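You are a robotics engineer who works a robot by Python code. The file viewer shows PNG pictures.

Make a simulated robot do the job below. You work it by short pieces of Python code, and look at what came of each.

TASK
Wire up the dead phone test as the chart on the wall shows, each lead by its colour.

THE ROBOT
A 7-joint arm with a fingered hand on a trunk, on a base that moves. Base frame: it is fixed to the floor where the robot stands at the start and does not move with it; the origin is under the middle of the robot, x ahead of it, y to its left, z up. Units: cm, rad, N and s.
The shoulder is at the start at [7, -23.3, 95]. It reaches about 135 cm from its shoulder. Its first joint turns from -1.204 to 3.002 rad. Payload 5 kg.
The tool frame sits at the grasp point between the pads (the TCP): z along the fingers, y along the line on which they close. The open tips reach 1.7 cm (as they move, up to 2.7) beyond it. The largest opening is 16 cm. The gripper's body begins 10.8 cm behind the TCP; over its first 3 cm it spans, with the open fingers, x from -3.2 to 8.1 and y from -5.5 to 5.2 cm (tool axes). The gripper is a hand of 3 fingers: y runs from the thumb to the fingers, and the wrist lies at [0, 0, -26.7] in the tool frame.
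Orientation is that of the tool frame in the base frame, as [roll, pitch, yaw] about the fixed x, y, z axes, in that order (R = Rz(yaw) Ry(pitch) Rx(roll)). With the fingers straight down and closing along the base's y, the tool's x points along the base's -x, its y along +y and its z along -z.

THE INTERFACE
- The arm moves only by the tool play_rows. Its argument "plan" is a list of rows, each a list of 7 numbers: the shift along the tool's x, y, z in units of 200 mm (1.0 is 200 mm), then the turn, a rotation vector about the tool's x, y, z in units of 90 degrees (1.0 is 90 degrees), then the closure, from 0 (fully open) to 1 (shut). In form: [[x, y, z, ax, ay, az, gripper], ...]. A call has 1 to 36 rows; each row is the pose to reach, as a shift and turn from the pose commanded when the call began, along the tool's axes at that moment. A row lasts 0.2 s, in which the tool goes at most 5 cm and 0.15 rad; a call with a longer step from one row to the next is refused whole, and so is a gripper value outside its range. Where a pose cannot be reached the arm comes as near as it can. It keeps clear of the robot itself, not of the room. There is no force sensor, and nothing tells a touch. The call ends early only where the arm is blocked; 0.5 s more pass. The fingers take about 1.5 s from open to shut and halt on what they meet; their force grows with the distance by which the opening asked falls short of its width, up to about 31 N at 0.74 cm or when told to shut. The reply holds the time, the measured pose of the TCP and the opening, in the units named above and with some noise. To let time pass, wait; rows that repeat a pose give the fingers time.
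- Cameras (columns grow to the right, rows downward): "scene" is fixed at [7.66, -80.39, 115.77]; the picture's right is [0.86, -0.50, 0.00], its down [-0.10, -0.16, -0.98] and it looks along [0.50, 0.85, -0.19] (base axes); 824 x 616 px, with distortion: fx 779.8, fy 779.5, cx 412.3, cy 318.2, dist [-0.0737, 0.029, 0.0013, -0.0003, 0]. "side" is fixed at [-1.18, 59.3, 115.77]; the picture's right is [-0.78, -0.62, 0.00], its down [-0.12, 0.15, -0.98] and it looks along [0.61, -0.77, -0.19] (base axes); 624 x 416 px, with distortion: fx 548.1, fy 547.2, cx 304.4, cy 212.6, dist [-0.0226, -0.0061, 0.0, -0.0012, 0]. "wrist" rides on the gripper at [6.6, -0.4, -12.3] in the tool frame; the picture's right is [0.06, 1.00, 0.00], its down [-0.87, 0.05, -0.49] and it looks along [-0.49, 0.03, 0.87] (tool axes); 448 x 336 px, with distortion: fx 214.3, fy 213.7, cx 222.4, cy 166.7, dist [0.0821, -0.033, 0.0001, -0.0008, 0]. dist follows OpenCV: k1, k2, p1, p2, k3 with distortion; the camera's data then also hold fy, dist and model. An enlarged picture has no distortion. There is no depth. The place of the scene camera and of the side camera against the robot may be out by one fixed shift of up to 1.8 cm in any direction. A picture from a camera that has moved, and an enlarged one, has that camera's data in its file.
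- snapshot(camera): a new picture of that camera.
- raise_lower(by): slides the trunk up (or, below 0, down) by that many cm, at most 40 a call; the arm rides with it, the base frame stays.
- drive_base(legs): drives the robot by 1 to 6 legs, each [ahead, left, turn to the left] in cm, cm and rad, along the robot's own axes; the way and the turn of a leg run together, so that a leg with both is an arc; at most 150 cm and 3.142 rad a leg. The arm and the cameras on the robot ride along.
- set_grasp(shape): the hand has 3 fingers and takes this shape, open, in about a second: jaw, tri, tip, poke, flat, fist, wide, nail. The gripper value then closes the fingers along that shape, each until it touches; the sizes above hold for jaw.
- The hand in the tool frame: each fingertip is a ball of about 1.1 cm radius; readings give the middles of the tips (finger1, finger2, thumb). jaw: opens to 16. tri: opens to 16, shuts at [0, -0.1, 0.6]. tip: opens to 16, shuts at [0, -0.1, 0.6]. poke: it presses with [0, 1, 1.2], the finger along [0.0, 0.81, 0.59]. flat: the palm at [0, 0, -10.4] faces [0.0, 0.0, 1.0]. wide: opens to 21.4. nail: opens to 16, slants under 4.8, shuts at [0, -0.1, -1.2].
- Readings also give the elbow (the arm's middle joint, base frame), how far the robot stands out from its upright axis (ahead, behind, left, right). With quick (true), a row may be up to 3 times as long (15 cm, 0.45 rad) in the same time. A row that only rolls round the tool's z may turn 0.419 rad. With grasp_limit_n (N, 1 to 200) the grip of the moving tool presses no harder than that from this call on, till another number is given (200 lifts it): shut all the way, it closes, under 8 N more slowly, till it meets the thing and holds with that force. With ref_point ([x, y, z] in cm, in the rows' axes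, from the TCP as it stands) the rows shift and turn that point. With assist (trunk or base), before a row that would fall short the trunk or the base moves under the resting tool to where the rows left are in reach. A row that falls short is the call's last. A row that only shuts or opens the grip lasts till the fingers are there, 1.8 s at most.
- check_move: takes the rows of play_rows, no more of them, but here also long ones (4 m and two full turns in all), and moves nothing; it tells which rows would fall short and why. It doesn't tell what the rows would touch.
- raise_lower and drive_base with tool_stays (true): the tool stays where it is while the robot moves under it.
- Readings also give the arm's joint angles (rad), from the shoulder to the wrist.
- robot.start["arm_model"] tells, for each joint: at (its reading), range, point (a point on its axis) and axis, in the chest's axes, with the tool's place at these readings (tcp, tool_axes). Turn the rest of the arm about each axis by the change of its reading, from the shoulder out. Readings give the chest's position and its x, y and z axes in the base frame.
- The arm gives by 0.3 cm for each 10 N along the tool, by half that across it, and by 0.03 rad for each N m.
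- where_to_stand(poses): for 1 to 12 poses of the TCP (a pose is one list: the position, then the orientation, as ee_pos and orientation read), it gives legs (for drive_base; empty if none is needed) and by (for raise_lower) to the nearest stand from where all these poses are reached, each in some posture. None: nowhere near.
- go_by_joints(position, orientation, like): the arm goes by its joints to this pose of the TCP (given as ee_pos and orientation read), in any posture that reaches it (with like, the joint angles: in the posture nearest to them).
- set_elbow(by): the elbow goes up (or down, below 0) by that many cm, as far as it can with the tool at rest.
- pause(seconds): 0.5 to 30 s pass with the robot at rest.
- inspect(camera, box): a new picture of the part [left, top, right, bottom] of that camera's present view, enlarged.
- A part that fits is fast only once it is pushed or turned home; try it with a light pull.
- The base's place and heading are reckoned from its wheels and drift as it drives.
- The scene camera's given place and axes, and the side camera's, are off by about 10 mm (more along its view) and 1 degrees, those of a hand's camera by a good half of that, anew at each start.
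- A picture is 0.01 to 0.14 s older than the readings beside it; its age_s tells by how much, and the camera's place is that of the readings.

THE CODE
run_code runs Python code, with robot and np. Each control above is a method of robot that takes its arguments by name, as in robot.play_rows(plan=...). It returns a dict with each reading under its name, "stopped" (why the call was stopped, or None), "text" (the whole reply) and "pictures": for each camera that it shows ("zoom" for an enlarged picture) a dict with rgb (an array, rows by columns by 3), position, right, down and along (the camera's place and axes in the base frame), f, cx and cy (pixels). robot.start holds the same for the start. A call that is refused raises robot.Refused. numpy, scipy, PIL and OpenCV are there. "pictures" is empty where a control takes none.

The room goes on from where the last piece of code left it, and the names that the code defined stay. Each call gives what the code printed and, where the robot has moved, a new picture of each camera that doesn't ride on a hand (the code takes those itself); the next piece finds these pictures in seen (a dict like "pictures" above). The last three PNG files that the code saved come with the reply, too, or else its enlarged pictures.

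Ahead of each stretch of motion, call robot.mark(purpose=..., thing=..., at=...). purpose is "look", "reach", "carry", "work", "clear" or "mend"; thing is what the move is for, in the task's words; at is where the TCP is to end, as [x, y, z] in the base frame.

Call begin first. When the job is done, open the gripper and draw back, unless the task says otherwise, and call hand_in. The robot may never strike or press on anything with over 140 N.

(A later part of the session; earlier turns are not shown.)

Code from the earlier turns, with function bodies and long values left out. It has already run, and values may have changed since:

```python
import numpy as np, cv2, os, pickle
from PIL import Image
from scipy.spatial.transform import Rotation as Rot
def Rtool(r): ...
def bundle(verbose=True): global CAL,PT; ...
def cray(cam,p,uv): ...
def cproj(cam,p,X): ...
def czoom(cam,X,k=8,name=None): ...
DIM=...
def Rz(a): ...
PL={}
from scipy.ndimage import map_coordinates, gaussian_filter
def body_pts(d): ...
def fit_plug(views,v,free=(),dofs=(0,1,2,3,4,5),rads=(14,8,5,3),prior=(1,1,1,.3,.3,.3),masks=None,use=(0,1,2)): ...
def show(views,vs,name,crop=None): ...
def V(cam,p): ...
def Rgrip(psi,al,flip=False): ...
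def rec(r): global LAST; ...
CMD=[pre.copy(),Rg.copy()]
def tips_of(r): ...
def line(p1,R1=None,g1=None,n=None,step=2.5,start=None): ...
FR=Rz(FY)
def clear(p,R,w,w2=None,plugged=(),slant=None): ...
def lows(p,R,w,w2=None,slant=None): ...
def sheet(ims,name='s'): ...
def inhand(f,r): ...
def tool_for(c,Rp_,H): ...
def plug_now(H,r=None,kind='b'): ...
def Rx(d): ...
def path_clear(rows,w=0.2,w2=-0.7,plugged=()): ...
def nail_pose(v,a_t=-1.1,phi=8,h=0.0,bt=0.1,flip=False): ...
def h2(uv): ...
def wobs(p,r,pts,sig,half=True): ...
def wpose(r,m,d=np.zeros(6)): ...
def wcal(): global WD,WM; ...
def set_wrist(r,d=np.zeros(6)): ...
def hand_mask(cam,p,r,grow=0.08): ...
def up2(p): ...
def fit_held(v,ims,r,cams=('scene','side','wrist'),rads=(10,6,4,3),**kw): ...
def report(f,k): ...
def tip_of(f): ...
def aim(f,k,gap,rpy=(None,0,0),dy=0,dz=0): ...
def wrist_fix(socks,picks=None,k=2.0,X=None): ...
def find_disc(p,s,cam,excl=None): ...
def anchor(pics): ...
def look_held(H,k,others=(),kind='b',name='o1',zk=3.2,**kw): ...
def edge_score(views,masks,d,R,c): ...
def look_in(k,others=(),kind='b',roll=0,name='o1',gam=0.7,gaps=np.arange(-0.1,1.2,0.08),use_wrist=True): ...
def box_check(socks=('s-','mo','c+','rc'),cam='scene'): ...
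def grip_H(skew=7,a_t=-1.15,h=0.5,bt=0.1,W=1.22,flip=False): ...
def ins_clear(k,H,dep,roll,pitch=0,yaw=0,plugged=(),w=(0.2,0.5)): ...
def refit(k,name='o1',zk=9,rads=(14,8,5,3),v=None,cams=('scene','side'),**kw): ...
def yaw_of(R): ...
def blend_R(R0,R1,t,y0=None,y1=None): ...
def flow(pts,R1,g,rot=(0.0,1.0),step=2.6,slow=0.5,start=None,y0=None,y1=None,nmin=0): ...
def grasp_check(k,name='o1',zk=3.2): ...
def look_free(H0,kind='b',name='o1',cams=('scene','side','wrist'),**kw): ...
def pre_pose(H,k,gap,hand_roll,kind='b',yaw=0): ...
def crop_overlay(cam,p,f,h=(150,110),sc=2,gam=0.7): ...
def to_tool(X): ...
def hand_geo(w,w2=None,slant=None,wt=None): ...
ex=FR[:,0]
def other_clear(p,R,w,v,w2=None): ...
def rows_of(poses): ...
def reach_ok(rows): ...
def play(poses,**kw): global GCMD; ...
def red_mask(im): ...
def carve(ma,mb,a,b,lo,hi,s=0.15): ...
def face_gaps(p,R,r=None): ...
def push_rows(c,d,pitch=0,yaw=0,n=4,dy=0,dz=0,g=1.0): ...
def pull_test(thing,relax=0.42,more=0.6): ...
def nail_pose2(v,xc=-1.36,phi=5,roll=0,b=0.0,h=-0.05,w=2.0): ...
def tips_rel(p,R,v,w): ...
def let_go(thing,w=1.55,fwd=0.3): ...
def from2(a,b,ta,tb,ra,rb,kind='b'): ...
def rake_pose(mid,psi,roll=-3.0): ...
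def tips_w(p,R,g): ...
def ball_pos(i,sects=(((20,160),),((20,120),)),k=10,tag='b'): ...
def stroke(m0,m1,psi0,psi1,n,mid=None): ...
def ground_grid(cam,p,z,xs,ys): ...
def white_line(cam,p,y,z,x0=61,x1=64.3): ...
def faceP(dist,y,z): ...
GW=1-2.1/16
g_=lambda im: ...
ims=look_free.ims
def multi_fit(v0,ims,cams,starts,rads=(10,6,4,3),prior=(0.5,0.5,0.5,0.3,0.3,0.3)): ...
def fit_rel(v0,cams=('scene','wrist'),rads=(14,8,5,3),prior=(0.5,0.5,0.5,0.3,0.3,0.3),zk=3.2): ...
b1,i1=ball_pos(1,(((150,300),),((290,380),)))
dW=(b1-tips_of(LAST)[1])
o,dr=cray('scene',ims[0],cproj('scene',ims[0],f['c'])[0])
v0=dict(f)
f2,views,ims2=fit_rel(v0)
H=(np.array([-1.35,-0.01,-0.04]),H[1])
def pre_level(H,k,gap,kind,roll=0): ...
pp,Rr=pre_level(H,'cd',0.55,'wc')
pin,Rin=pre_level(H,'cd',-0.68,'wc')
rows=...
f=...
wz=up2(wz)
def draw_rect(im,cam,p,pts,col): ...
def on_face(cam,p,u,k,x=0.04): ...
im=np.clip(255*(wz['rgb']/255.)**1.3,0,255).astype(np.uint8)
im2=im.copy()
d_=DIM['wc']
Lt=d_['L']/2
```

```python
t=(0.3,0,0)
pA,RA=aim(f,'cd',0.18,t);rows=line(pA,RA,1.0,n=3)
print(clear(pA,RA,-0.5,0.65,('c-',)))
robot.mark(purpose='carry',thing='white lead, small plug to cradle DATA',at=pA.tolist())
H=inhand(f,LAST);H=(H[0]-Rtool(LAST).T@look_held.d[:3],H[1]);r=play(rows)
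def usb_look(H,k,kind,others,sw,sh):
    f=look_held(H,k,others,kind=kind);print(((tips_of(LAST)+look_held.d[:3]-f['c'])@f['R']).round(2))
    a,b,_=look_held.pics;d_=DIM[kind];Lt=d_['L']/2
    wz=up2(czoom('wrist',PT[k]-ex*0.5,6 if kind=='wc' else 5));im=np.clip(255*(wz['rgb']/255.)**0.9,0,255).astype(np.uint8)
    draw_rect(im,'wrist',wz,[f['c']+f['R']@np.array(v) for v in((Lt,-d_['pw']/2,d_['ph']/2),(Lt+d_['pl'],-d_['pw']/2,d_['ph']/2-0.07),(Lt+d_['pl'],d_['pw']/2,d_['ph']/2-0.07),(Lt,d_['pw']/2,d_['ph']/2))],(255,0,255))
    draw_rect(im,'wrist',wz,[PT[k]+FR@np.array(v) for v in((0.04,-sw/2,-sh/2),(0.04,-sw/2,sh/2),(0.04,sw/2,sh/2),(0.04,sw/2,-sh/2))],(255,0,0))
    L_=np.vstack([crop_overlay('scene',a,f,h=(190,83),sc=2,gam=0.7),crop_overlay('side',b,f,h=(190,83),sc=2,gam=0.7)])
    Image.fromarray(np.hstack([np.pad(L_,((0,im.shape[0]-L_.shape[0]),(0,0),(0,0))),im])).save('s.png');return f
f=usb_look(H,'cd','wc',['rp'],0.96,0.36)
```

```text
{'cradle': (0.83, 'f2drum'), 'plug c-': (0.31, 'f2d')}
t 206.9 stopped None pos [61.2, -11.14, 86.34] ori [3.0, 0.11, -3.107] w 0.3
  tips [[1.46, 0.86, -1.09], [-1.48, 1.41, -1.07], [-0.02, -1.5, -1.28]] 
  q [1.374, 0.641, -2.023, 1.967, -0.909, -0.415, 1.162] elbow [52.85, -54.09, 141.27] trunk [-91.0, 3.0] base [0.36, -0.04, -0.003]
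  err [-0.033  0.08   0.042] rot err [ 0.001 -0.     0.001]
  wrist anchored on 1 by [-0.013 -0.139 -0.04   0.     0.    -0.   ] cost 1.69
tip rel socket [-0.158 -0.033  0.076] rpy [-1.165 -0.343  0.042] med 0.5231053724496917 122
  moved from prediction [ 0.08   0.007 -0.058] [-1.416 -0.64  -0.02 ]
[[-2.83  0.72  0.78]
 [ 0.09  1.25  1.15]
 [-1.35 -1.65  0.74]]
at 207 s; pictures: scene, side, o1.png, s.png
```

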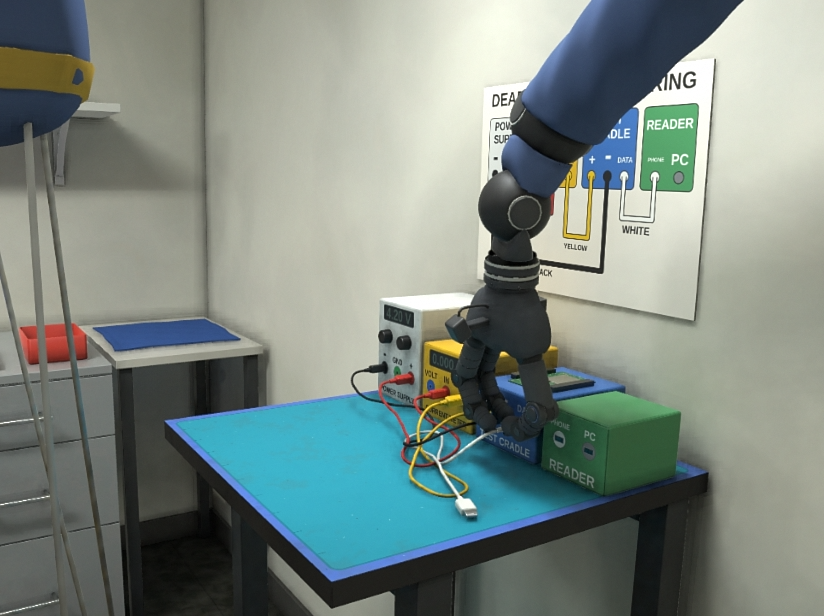

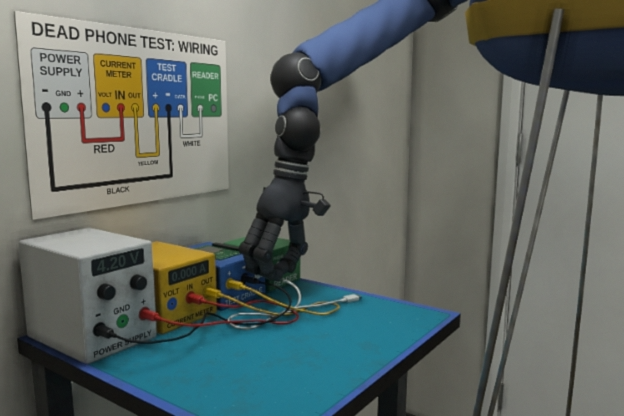

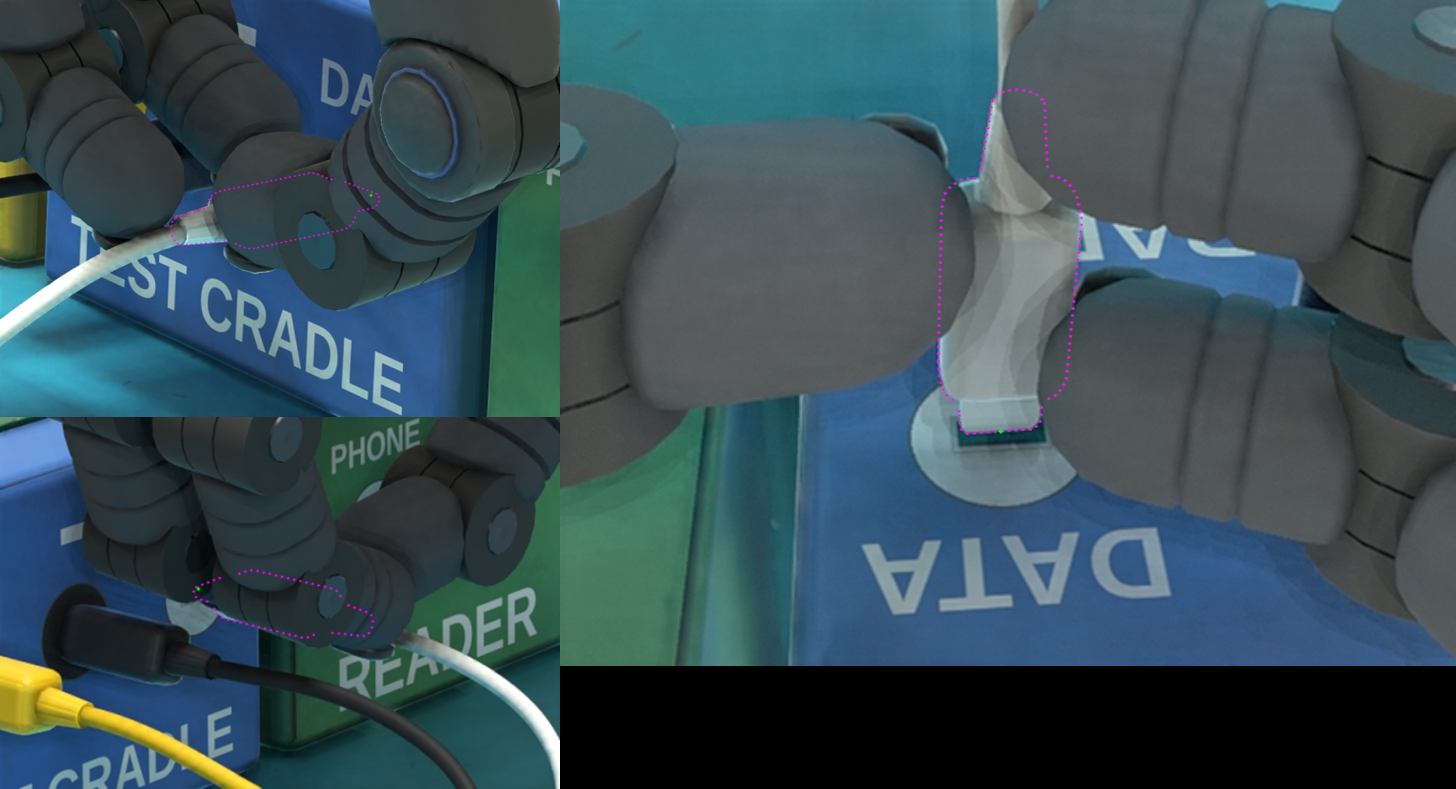

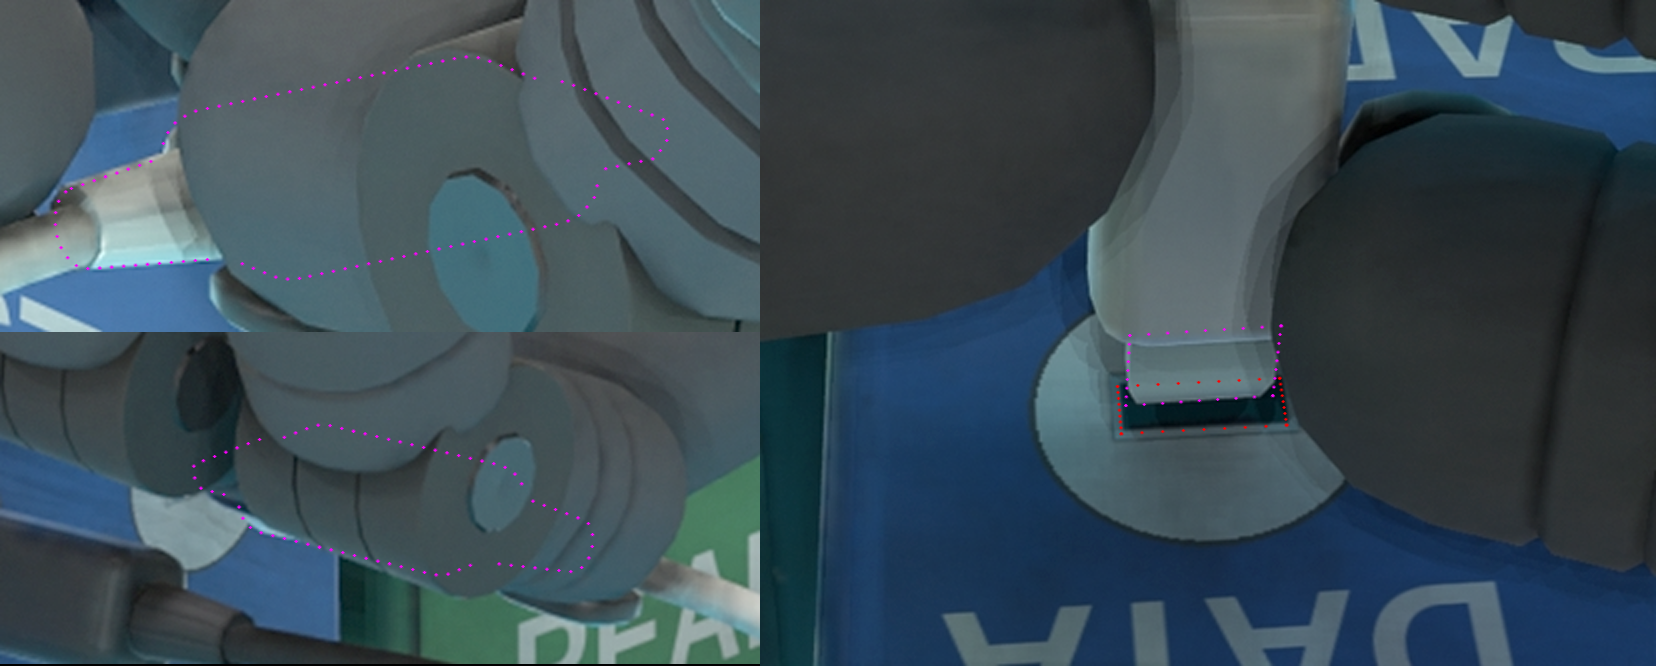

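```python
t=(-0.6,-0.2,0)
rows=[aim(f,'cd',g_,t,dy=-0.01,dz=0.015)+(1.0,) for g_ in (0.08,-0.05,-0.2,-0.36)]
robot.mark(purpose='work',thing='white lead, small plug into cradle DATA',at=rows[-1][0].tolist())
H=inhand(f,LAST);H=(H[0]-Rtool(LAST).T@look_held.d[:3],H[1]);r=play(rows)
fi=look_in('cd',['rp'],kind='wc',roll=0,gam=0.9,gaps=np.arange(-0.1,0.75,0.06));print(((tips_of(LAST)-fi['c'])@fi['R']).round(2))
Image.fromarray(up2(czoom('wrist',PT['cd']-ex*0.5,6))['rgb']).save('s.png')
```

```text
t 207.8 stopped None pos [61.51, -11.04, 86.18] ori [2.991, 0.115, -3.106] w 0.3
  tips [[1.46, 0.86, -1.09], [-1.48, 1.41, -1.07], [-0.02, -1.5, -1.28]] 
  q [1.37, 0.644, -2.019, 1.96, -0.899, -0.412, 1.15] elbow [52.7, -54.13, 141.05] trunk [-91.0, 3.0] base [0.36, -0.04, -0.003]
  err [-0.239  0.132 -0.066] rot err [ 0.    -0.008  0.003]
  wrist anchored on 1 by [ 0.004 -0.132 -0.019  0.     0.    -0.   ] cost 1.41
  best starts [(np.float64(8.9), np.float64(0.38), 0, 0), (np.float64(8.4), np.float64(0.74), -2.5, -2), (np.float64(8.4), np.float64(0.68), -2.5, -2), (np.float64(8.3), np.float64(0.56), -2.5, -2)]
  gap between body and face 0.38 centre [-1.675  0.04   0.047] rpy [-2.718 -0.522  0.463] 0.58
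[[-2.93  0.86  0.71]
 [-0.    1.36  1.11]
 [-1.46 -1.51  0.59]]
at 208 s; pictures: scene, side, o1.png, s.png
```

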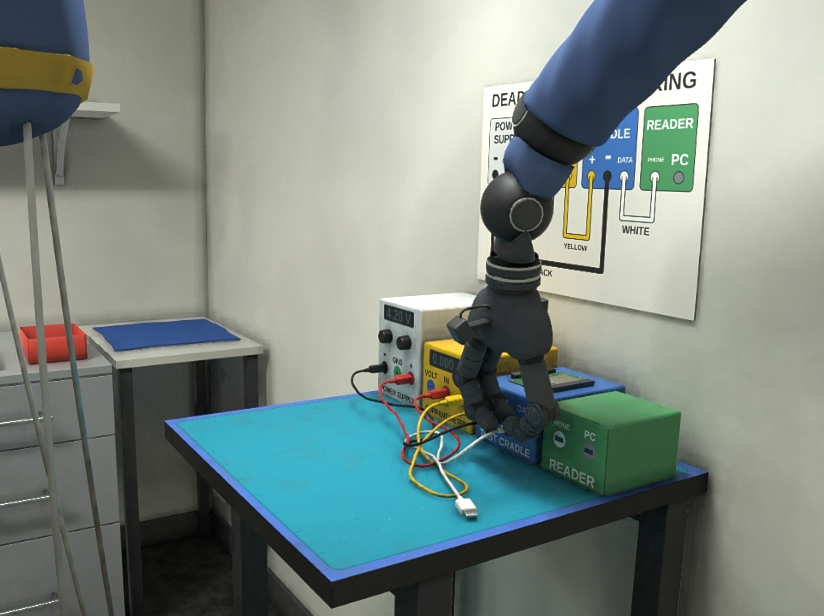

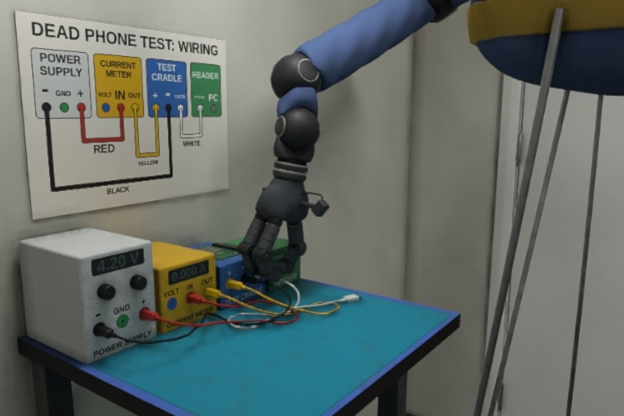

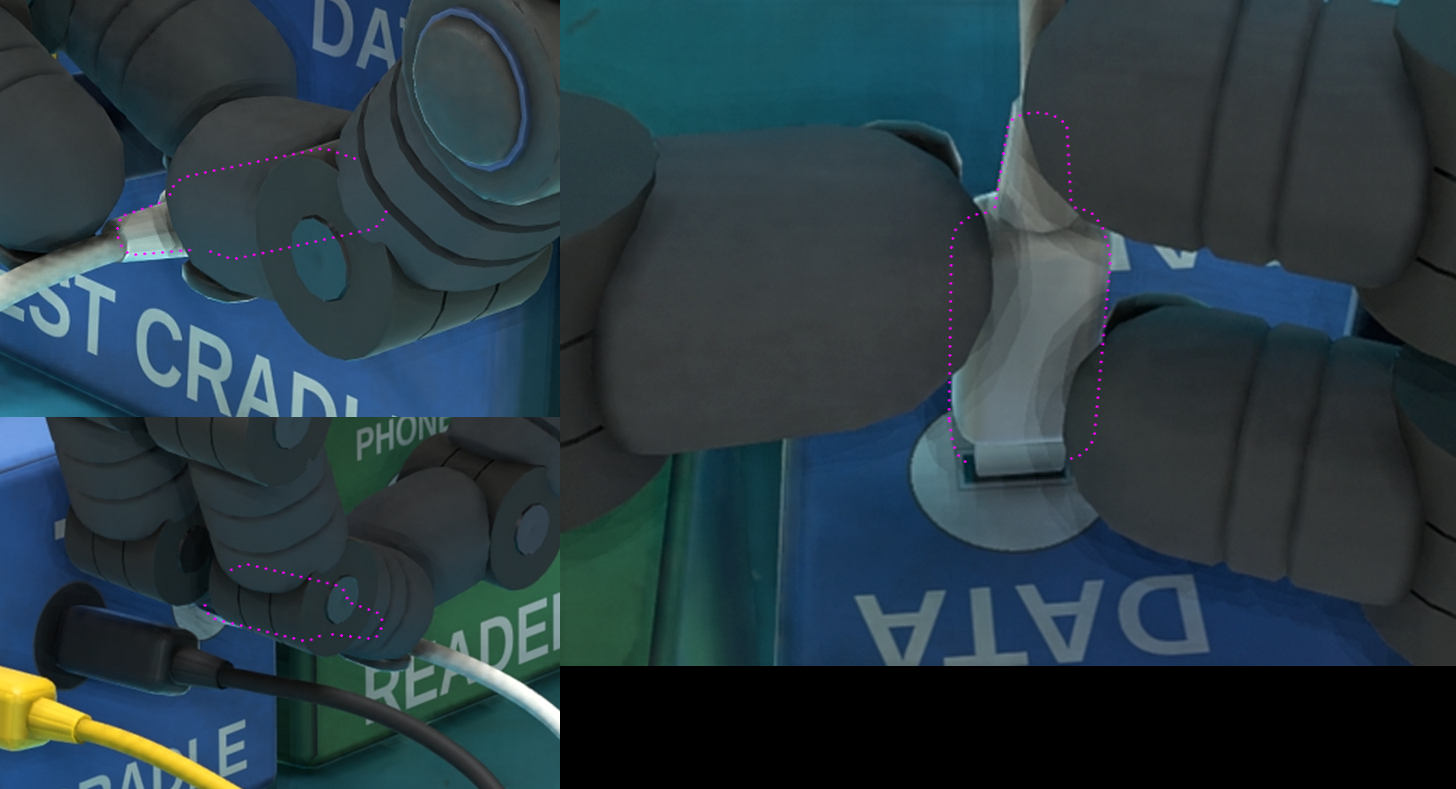

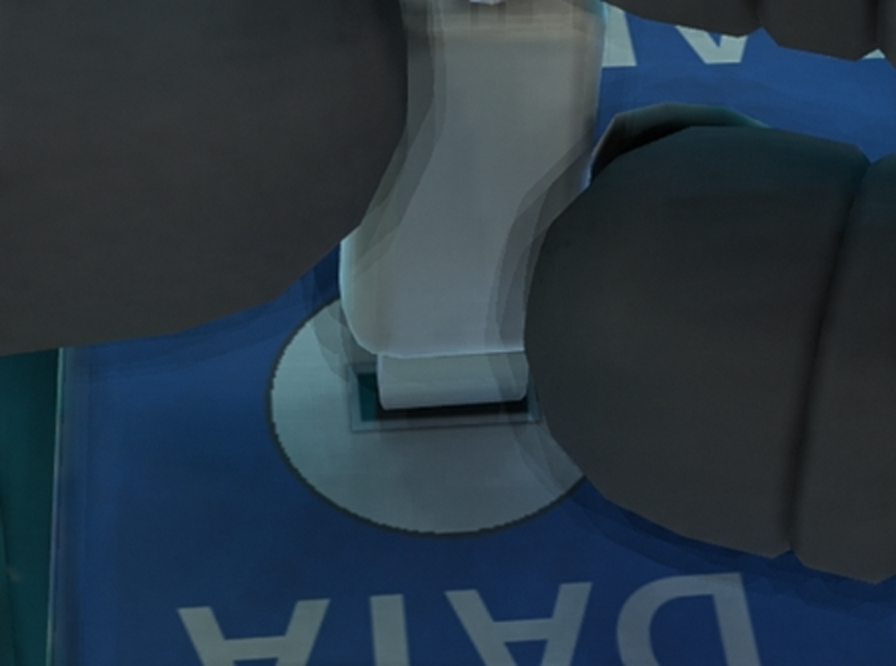

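```python
f=usb_look(H,'cd','wc',['rp'],0.96,0.36)
```

```text
wrist anchored on 1 by [ 0.005 -0.13  -0.019  0.     0.    -0.   ] cost 1.36
tip rel socket [ 0.11   0.061 -0.044] rpy [-0.313 -0.036  0.076] med 0.4637714018076906 114
  moved from prediction [-0.063 -0.004  0.024] [ 0.34   0.596 -0.071]
[[-2.77  0.72  0.72]
 [ 0.14  1.26  1.12]
 [-1.29 -1.64  0.71]]
at 208 s; pictures: o1.png, s.png
```

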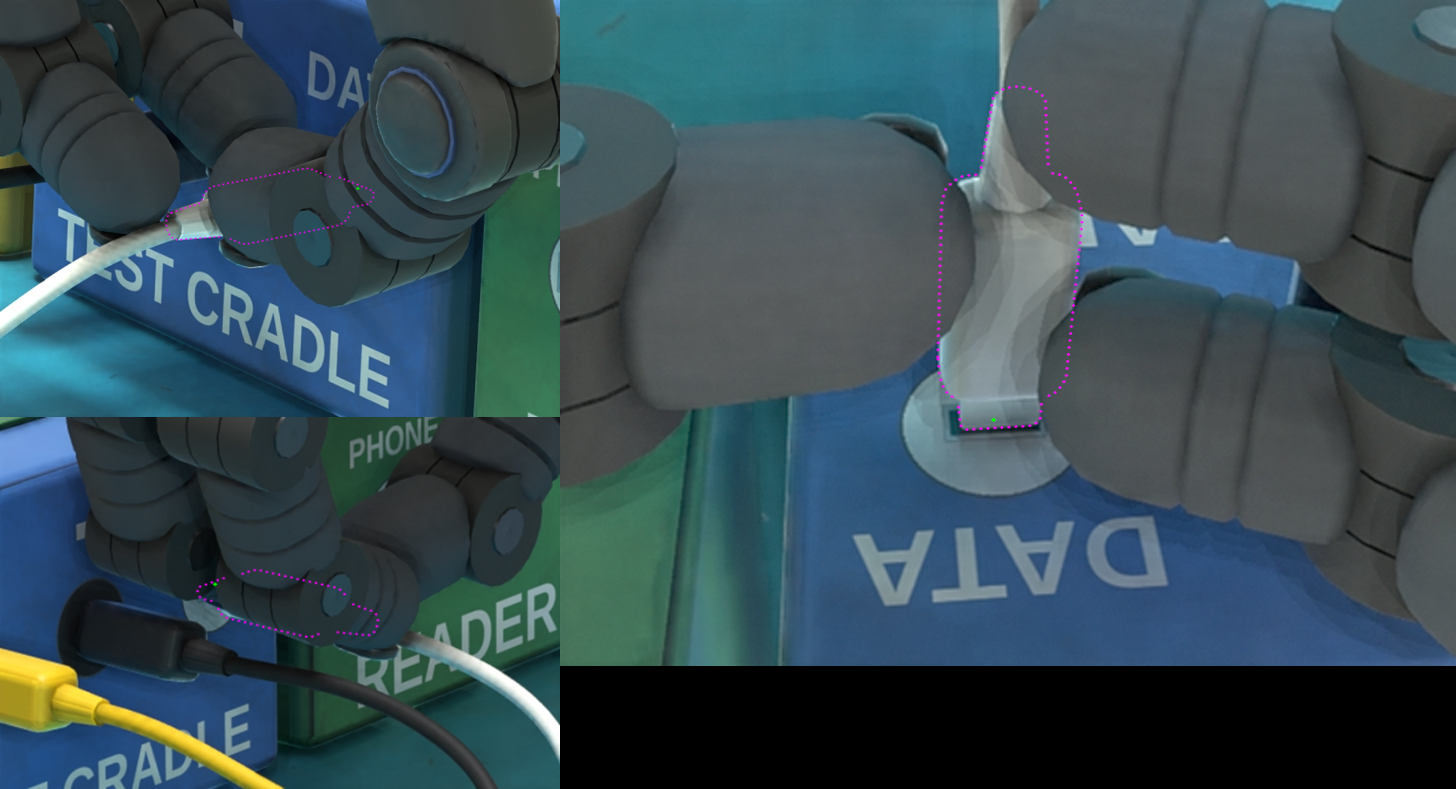

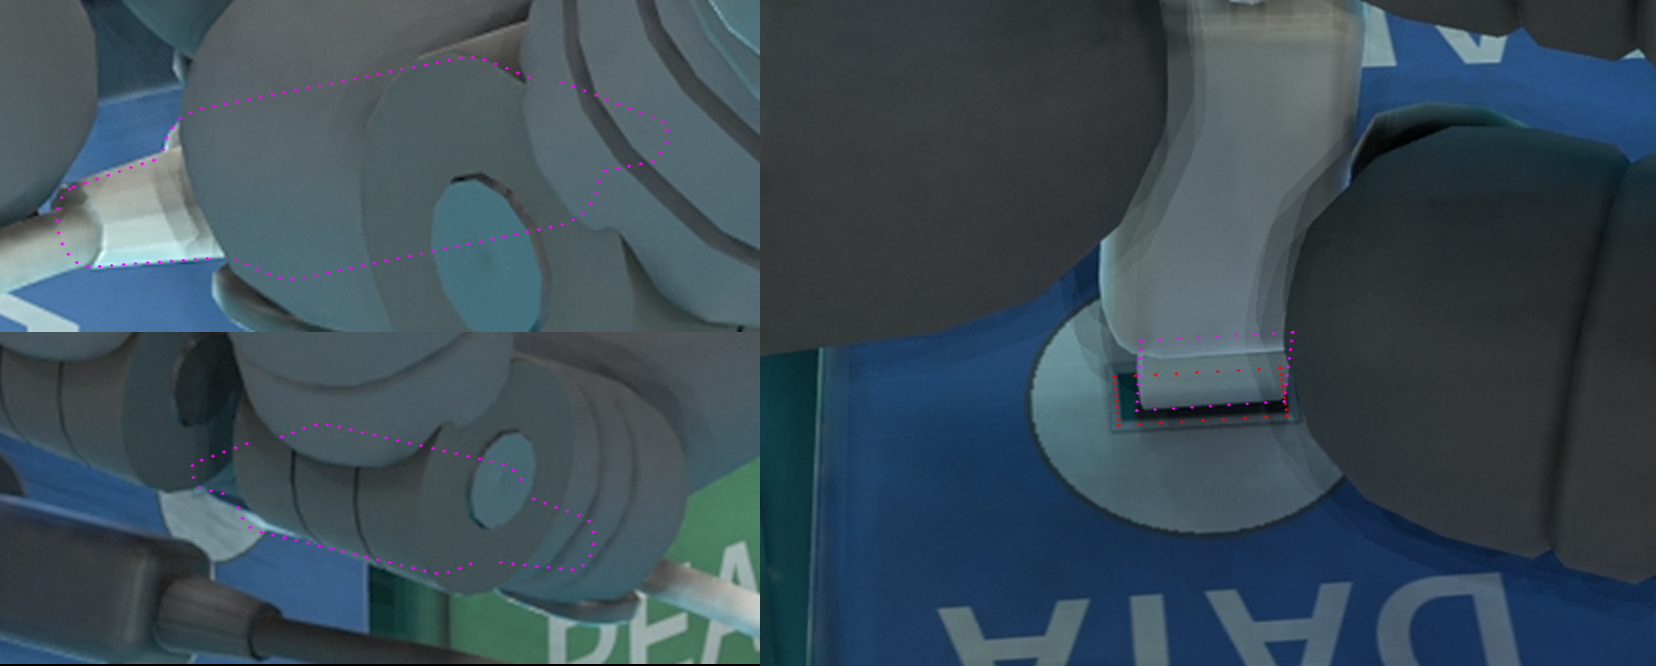

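```python
p0,R0=CMD[0].copy(),CMD[1].copy()
rows=[(p0+FR@np.array(v),R0,1.0) for v in((0.0,-0.06,0.04),(0.12,-0.08,0.05),(0.3,-0.09,0.05))]
H=inhand(f,LAST);H=(H[0]-Rtool(LAST).T@look_held.d[:3],H[1]);r=play(rows)
f=usb_look(H,'cd','wc',['rp'],0.96,0.36)
```

```text
t 208.9 stopped None pos [62.14, -11.19, 86.29] ori [2.991, 0.115, -3.106] w 0.3
  tips [[1.48, 0.9, -0.95], [-1.48, 1.41, -1.07], [-0.01, -1.5, -1.36]] 
  q [1.37, 0.644, -2.016, 1.951, -0.899, -0.405, 1.143] elbow [52.74, -54.21, 141.15] trunk [-91.0, 3.0] base [0.36, -0.04, -0.003]
  err [ 0.088  0.061 -0.006] rot err [ 0.    -0.008  0.003]
  wrist anchored on 1 by [-0.054 -0.06  -0.068  0.     0.    -0.   ] cost 0.88
tip rel socket [0.569 0.061 0.091] rpy [-6.353 -1.875  2.261] med 0.5747449648869463 89
  moved from prediction [-0.107  0.027  0.012] [-6.002 -1.964  2.075]
[[-2.62  0.78  0.75]
 [ 0.33  1.1   1.23]
 [-1.24 -1.71  0.64]]
at 209 s; pictures: scene, side, o1.png, s.png
```

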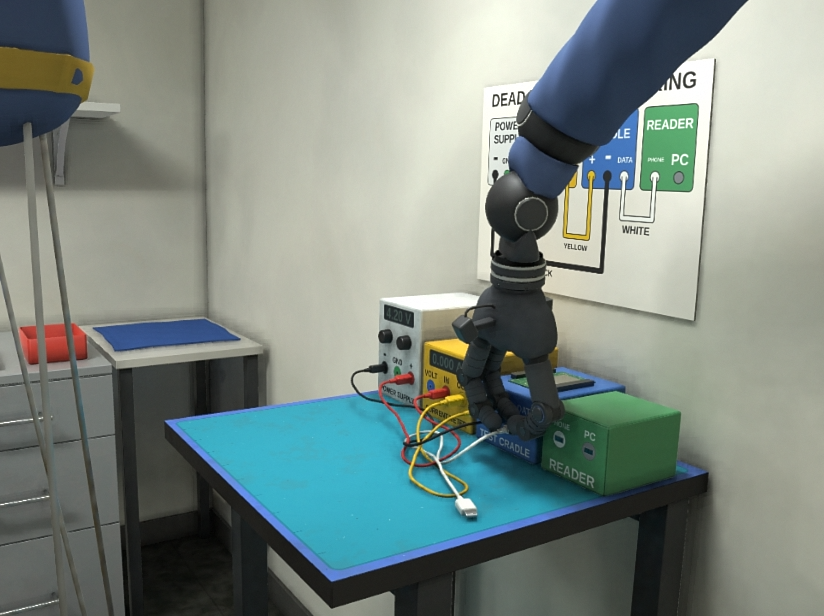

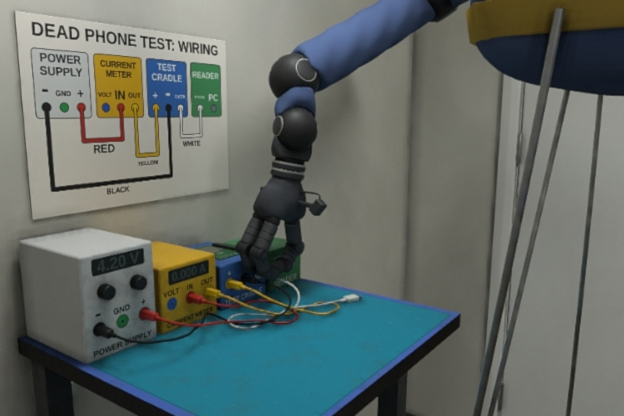

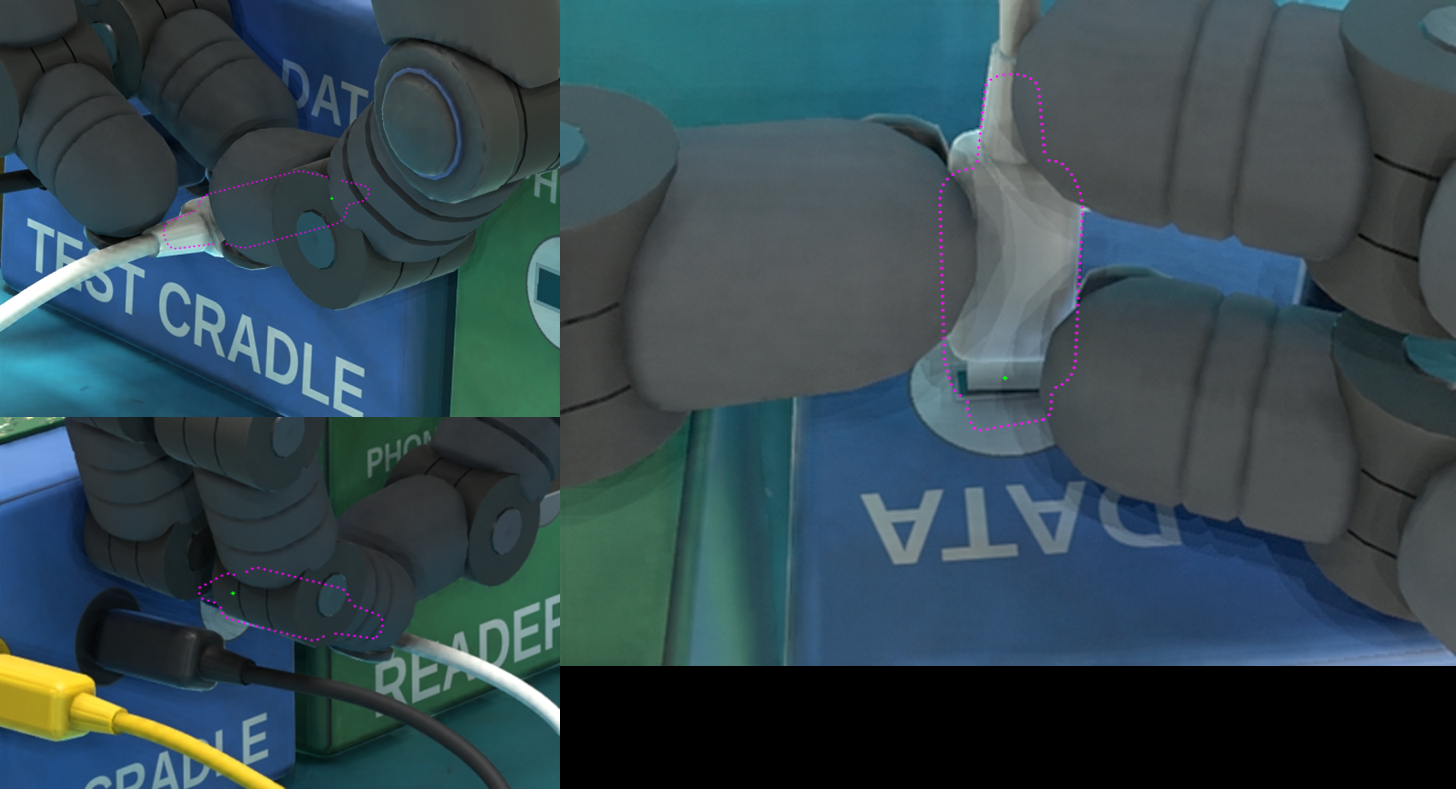

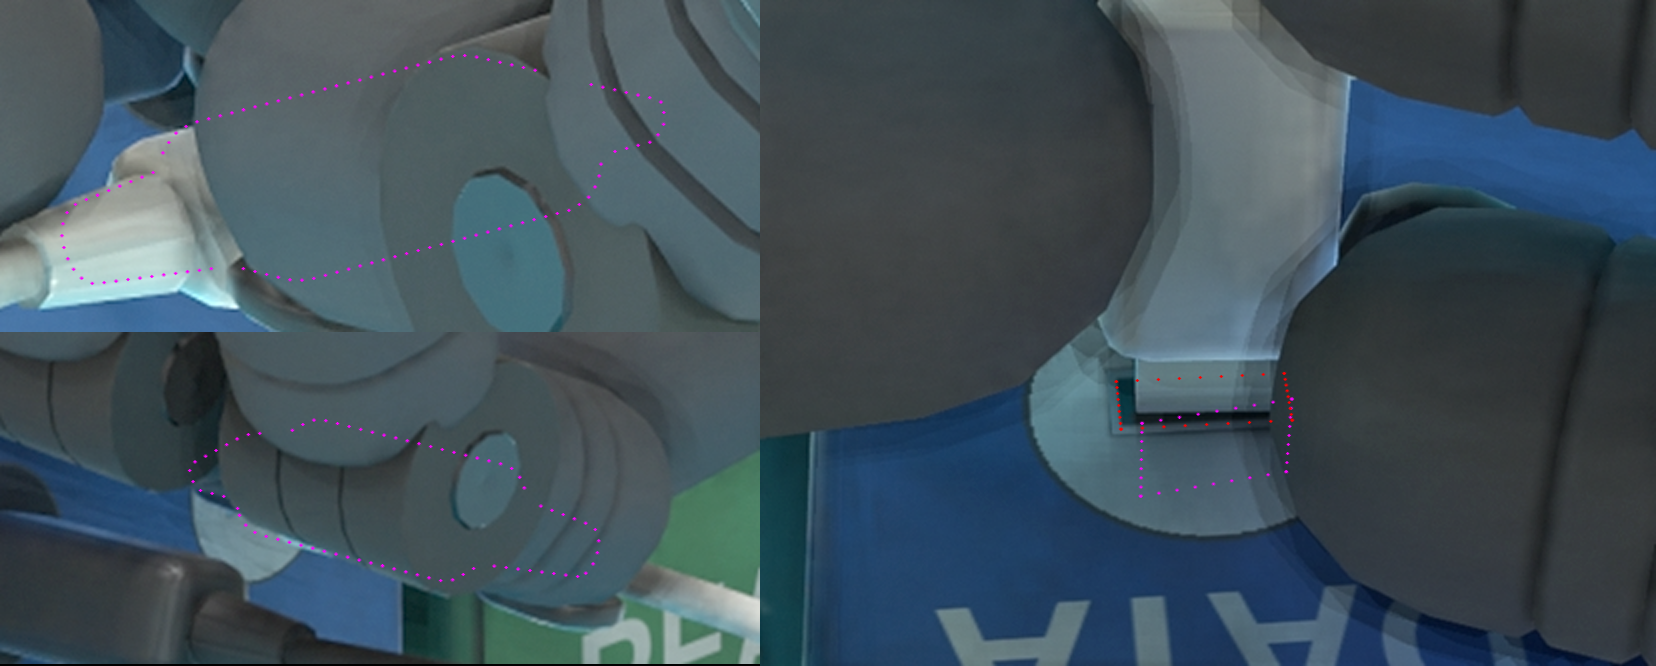

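```python
Hs=(H[0]+np.array([0.5,0,0.03]),H[1]@Rx(4))
f=usb_look(Hs,'cd','wc',['rp'],0.96,0.36)
print(face_gaps(np.array(LAST['ee_pos'])+look_held.d[:3],Rtool(LAST)))
```

```text
wrist anchored on 1 by [-0.049 -0.052 -0.062  0.     0.    -0.   ] cost 0.71
tip rel socket [ 0.175  0.048 -0.08 ] rpy [ 3.091 -0.586  1.402] med 0.41248960689071623 120
  moved from prediction [-0.014  0.029 -0.034] [-0.589 -0.471  1.356]
[[-2.25  0.84  0.68]
 [ 0.69  1.28  1.16]
 [-0.83 -1.62  1.02]]
[('f2drum', (-0.0, [-12.6, 1.4])), ('f2d', (0.11, [-15.1, 1.2])), ('f2m', (0.18, [-12.7, 2.3])), ('f2drum_hi', (0.42, [-10.8, 5.1])), ('f2nail', (0.48, [-15.5, 0.1])), ('f2p', (0.54, [-10.9, 6.1]))]
at 209 s; pictures: o1.png, s.png
```

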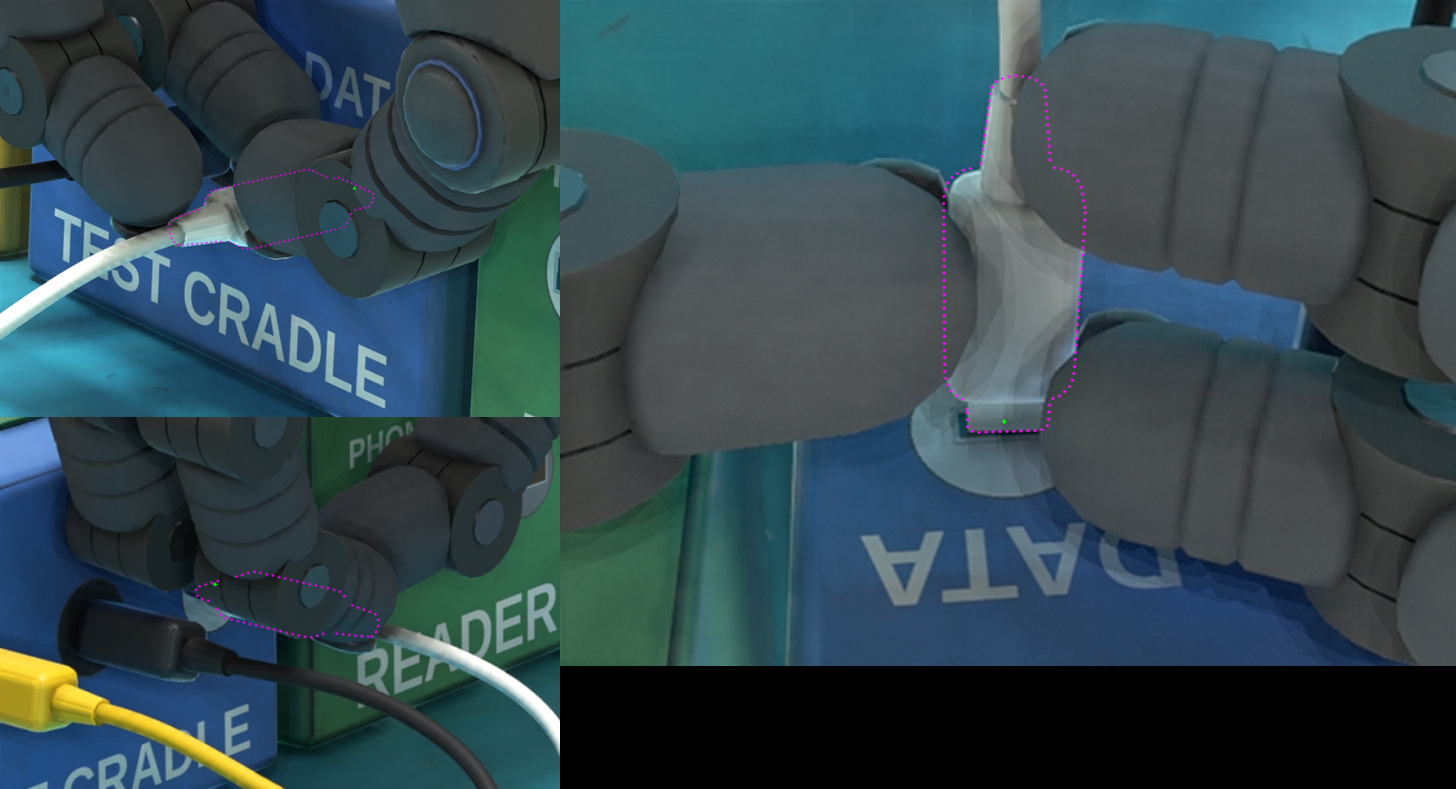

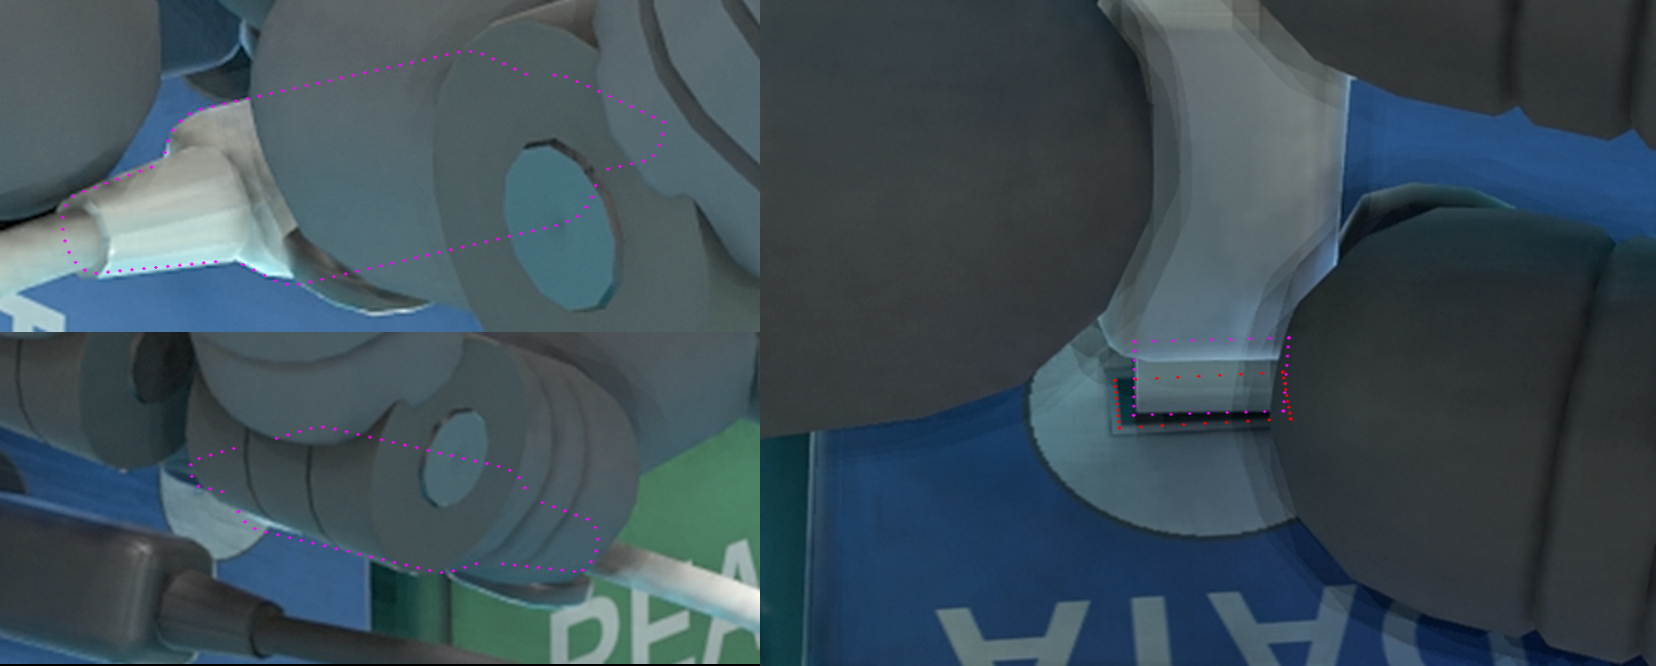

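```python
Hn=inhand(f,LAST);Hn=(Hn[0]-Rtool(LAST).T@look_held.d[:3],Hn[1]);print(Hn)
Rs=Rz(np.radians(-38))@Rx(1.5)@Rgrip(0,0)
Pb=body_pts(DIM['wc'])@(Rs@Hn[1]).T;cs=np.array([57.8,-19.0,82.04-Pb[:,2].min()+0.05]);ps=cs-Rs@Hn[0]
rows=flow([CMD[0]-ex*2.5,CMD[0]-ex*4.3+[0,-2.5,0.3],ps+[0,0.3,3.2],ps],Rs,1.0,rot=(0.25,0.85),step=1.3)
print(len(rows),ps,path_clear(rows[2:],-0.5,0.65,('c-',)))
for p,R,g in rows: print(p.round(1),end=' ')
if reach_ok(rows):
    robot.mark(purpose='mend',thing='white lead, small plug: set down to grip anew',at=ps.tolist())
    r=play(rows)
    set_wrist(LAST);v0=plug_now(Hn,kind='wc');sheet([czoom('scene',cs,8),czoom('side',cs,9),czoom('wrist',cs,3.0)],'s')
```

```text
(array([-0.697,  0.019, -0.111]), array([[-0.994,  0.02 , -0.106],
       [ 0.01 ,  0.995,  0.095],
       [ 0.107,  0.094, -0.99 ]]))
13 [ 57.241 -18.583  82.52 ] ({'plug c-': (0.55, 'f2d'), 'cradle': (1.27, 'f2drum'), 'reader': (0.9, 'f2drum'), 'table': (0.37, 'f1nail')}, np.float64(1.7954400747017332), np.float64(0.110182305280882))
[ 61.7 -11.3  86.3] [ 61.1 -11.4  86.3] [ 60.3 -11.6  86.3] [ 59.4 -12.1  86.4] [ 58.7 -13.   86.4] [ 58.1 -14.2  86.3] [ 57.8 -15.4  86.2] [ 57.5 -16.6  85.8] [ 57.4 -17.5  85.1] [ 57.3 -18.1  84.3] [ 57.3 -18.4  83.5] [ 57.2 -18.5  82.8] [ 57.2 -18.6  82.5] t 211.9 stopped None pos [57.37, -18.49, 82.54] ori [3.116, 0.0, 2.479] w 0.27
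  tips [[1.48, 0.9, -0.95], [-1.48, 1.41, -1.07], [-0.01, -1.5, -1.36]] 
  q [1.307, 0.688, -2.005, 1.946, -1.044, -0.417, 1.854] elbow [50.54, -56.17, 138.36] trunk [-91.0, 3.0] base [0.36, -0.04, -0.003]
  err [0.129 0.093 0.02 ] rot err [-0.     0.     0.001]
at 212 s; pictures: scene, side, s.png
```

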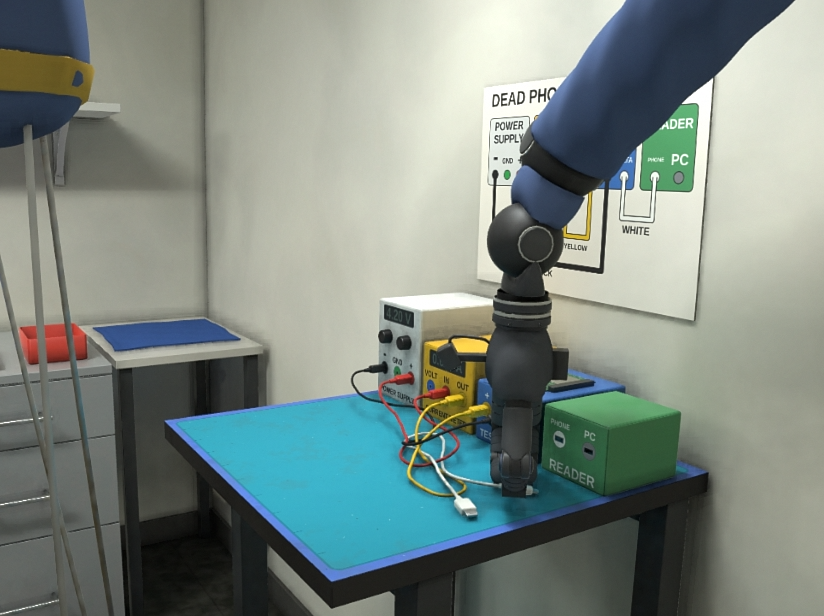

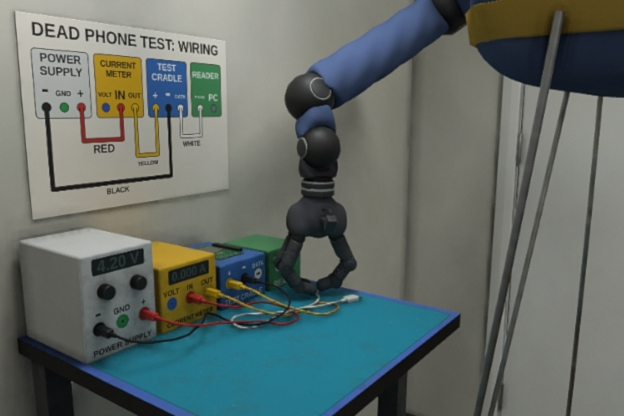

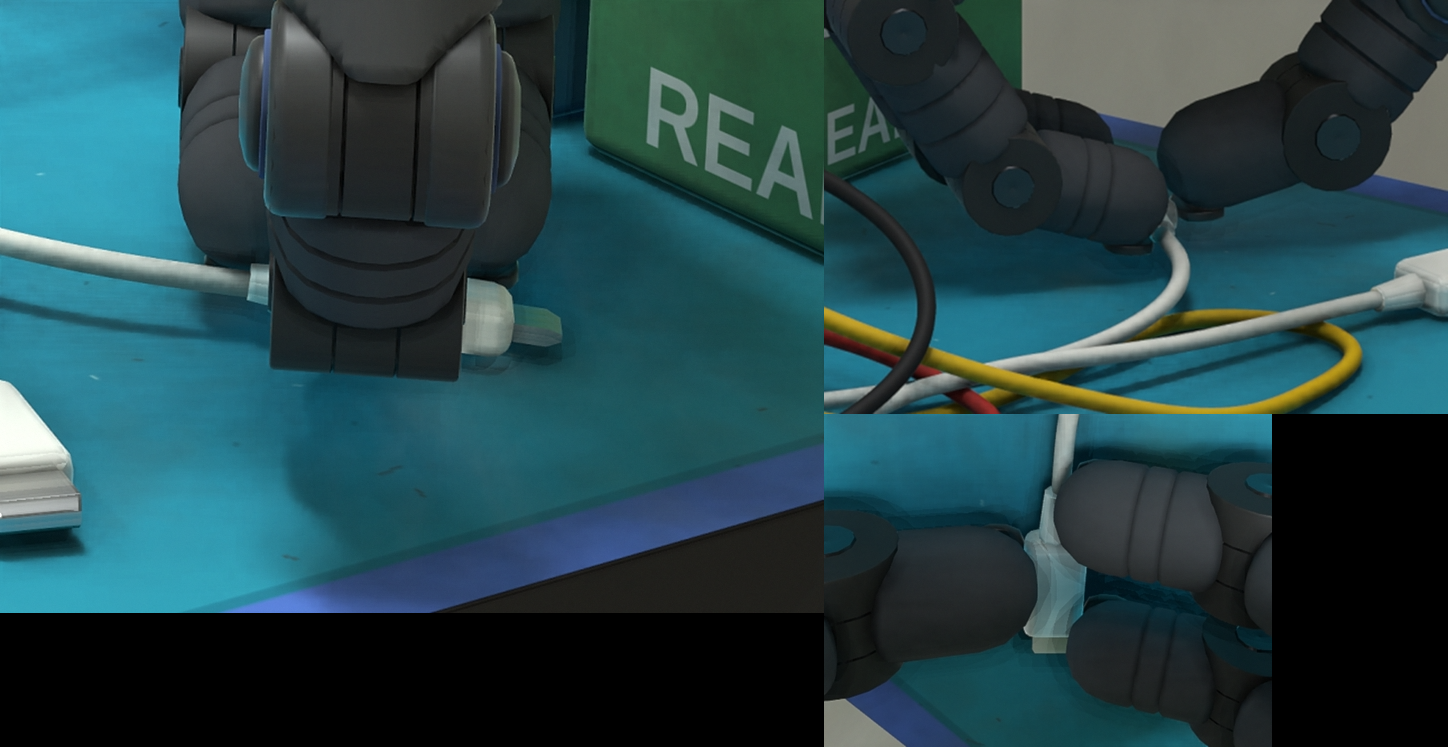

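```python
p0,R0=CMD[0].copy(),CMD[1].copy();bk=R0[:,0]
rows=[(p0+[0,0,-0.2],R0,1.0),(p0+[0,0,-0.2],R0,GW),(p0+bk*0.5+[0,0,-0.15],R0,GW),(p0+bk*0.9+[0,0,-0.15],R0,GW)]
robot.mark(purpose='mend',thing='white lead, small plug: grip anew',at=rows[-1][0].tolist())
r=play(rows)
PL['wc']=dict(c=np.array([57.8,-18.9,82.43]),yaw=np.radians(-40),R=Rz(np.radians(-40)),kind='wc')
set_wrist(LAST)
ims=[czoom('scene',PL['wc']['c'],10),up2(czoom('wrist',PL['wc']['c'],3.2))]
views=[V(c,p) for c,p in zip(('scene','wrist'),ims)];ms=[]
for cam,p in zip(('scene','wrist'),ims):
    m=hand_mask(cam,p,LAST);dm=np.linalg.norm(PL['wc']['c']-CAL[cam][1])+(0.0 if cam!='wrist' else 1.5);ms.append(lambda q,m=m,dm=dm:m(q,dm))
edge_score.imgs=[gaussian_filter(np.sqrt(im.astype(float))*16,(0.8,0.8,0)) for _,im in views[1:]];best=[]
for da in np.arange(-0.6,0.61,0.15):
    for db in np.arange(-0.45,0.46,0.15):
        for yw in range(-54,-29,4):
            R=Rz(np.radians(yw));c=PL['wc']['c']+R@np.array([da,db,0]);best.append((edge_score(views[1:],ms[1:],DIM['wc'],R,c),yw,c))
best.sort(key=lambda t:-t[0]);print(best[:3])
PL['wc']=dict(c=best[0][2],yaw=np.radians(best[0][1]),R=Rz(np.radians(best[0][1])),kind='wc')
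f,Tf=grasp_check('wc');show(views[:1],[f],'o2')
```

```text
t 214.0 stopped None pos [56.52, -17.76, 82.31] ori [3.115, 0.002, 2.481] w 2.04
  tips [[1.5, 2.08, -1.08], [-1.46, 2.03, -1.17], [0.0, -2.29, -1.28]] 
  q [1.299, 0.681, -2.004, 1.958, -1.047, -0.431, 1.869] elbow [50.54, -56.18, 138.24] trunk [-91.0, 3.0] base [0.36, -0.04, -0.003]
  err [-0.012  0.269 -0.06 ] rot err [-0.001 -0.002  0.003]
[(np.float64(10.753711854482757), -42, array([ 57.911, -19.   ,  82.43 ])), (np.float64(9.985631975182274), -42, array([ 57.8 , -18.9 ,  82.43])), (np.float64(9.650000924981136), -42, array([ 57.689, -18.8  ,  82.43 ]))]
  seen from wrist: shift [-0.011  0.043  0.   ] dyaw 1.1 med 0.59
  shut tips in plug frame [[-3.44, 1.43, 1.07], [-0.44, 1.59, 1.07], [-1.77, -1.71, 1.14]] open [[-3.46, 1.95, 1.01], [-0.51, 2.06, 1.11], [-1.73, -2.34, 1.1]]
at 214 s; pictures: scene, side, o1.png, o2.png
```

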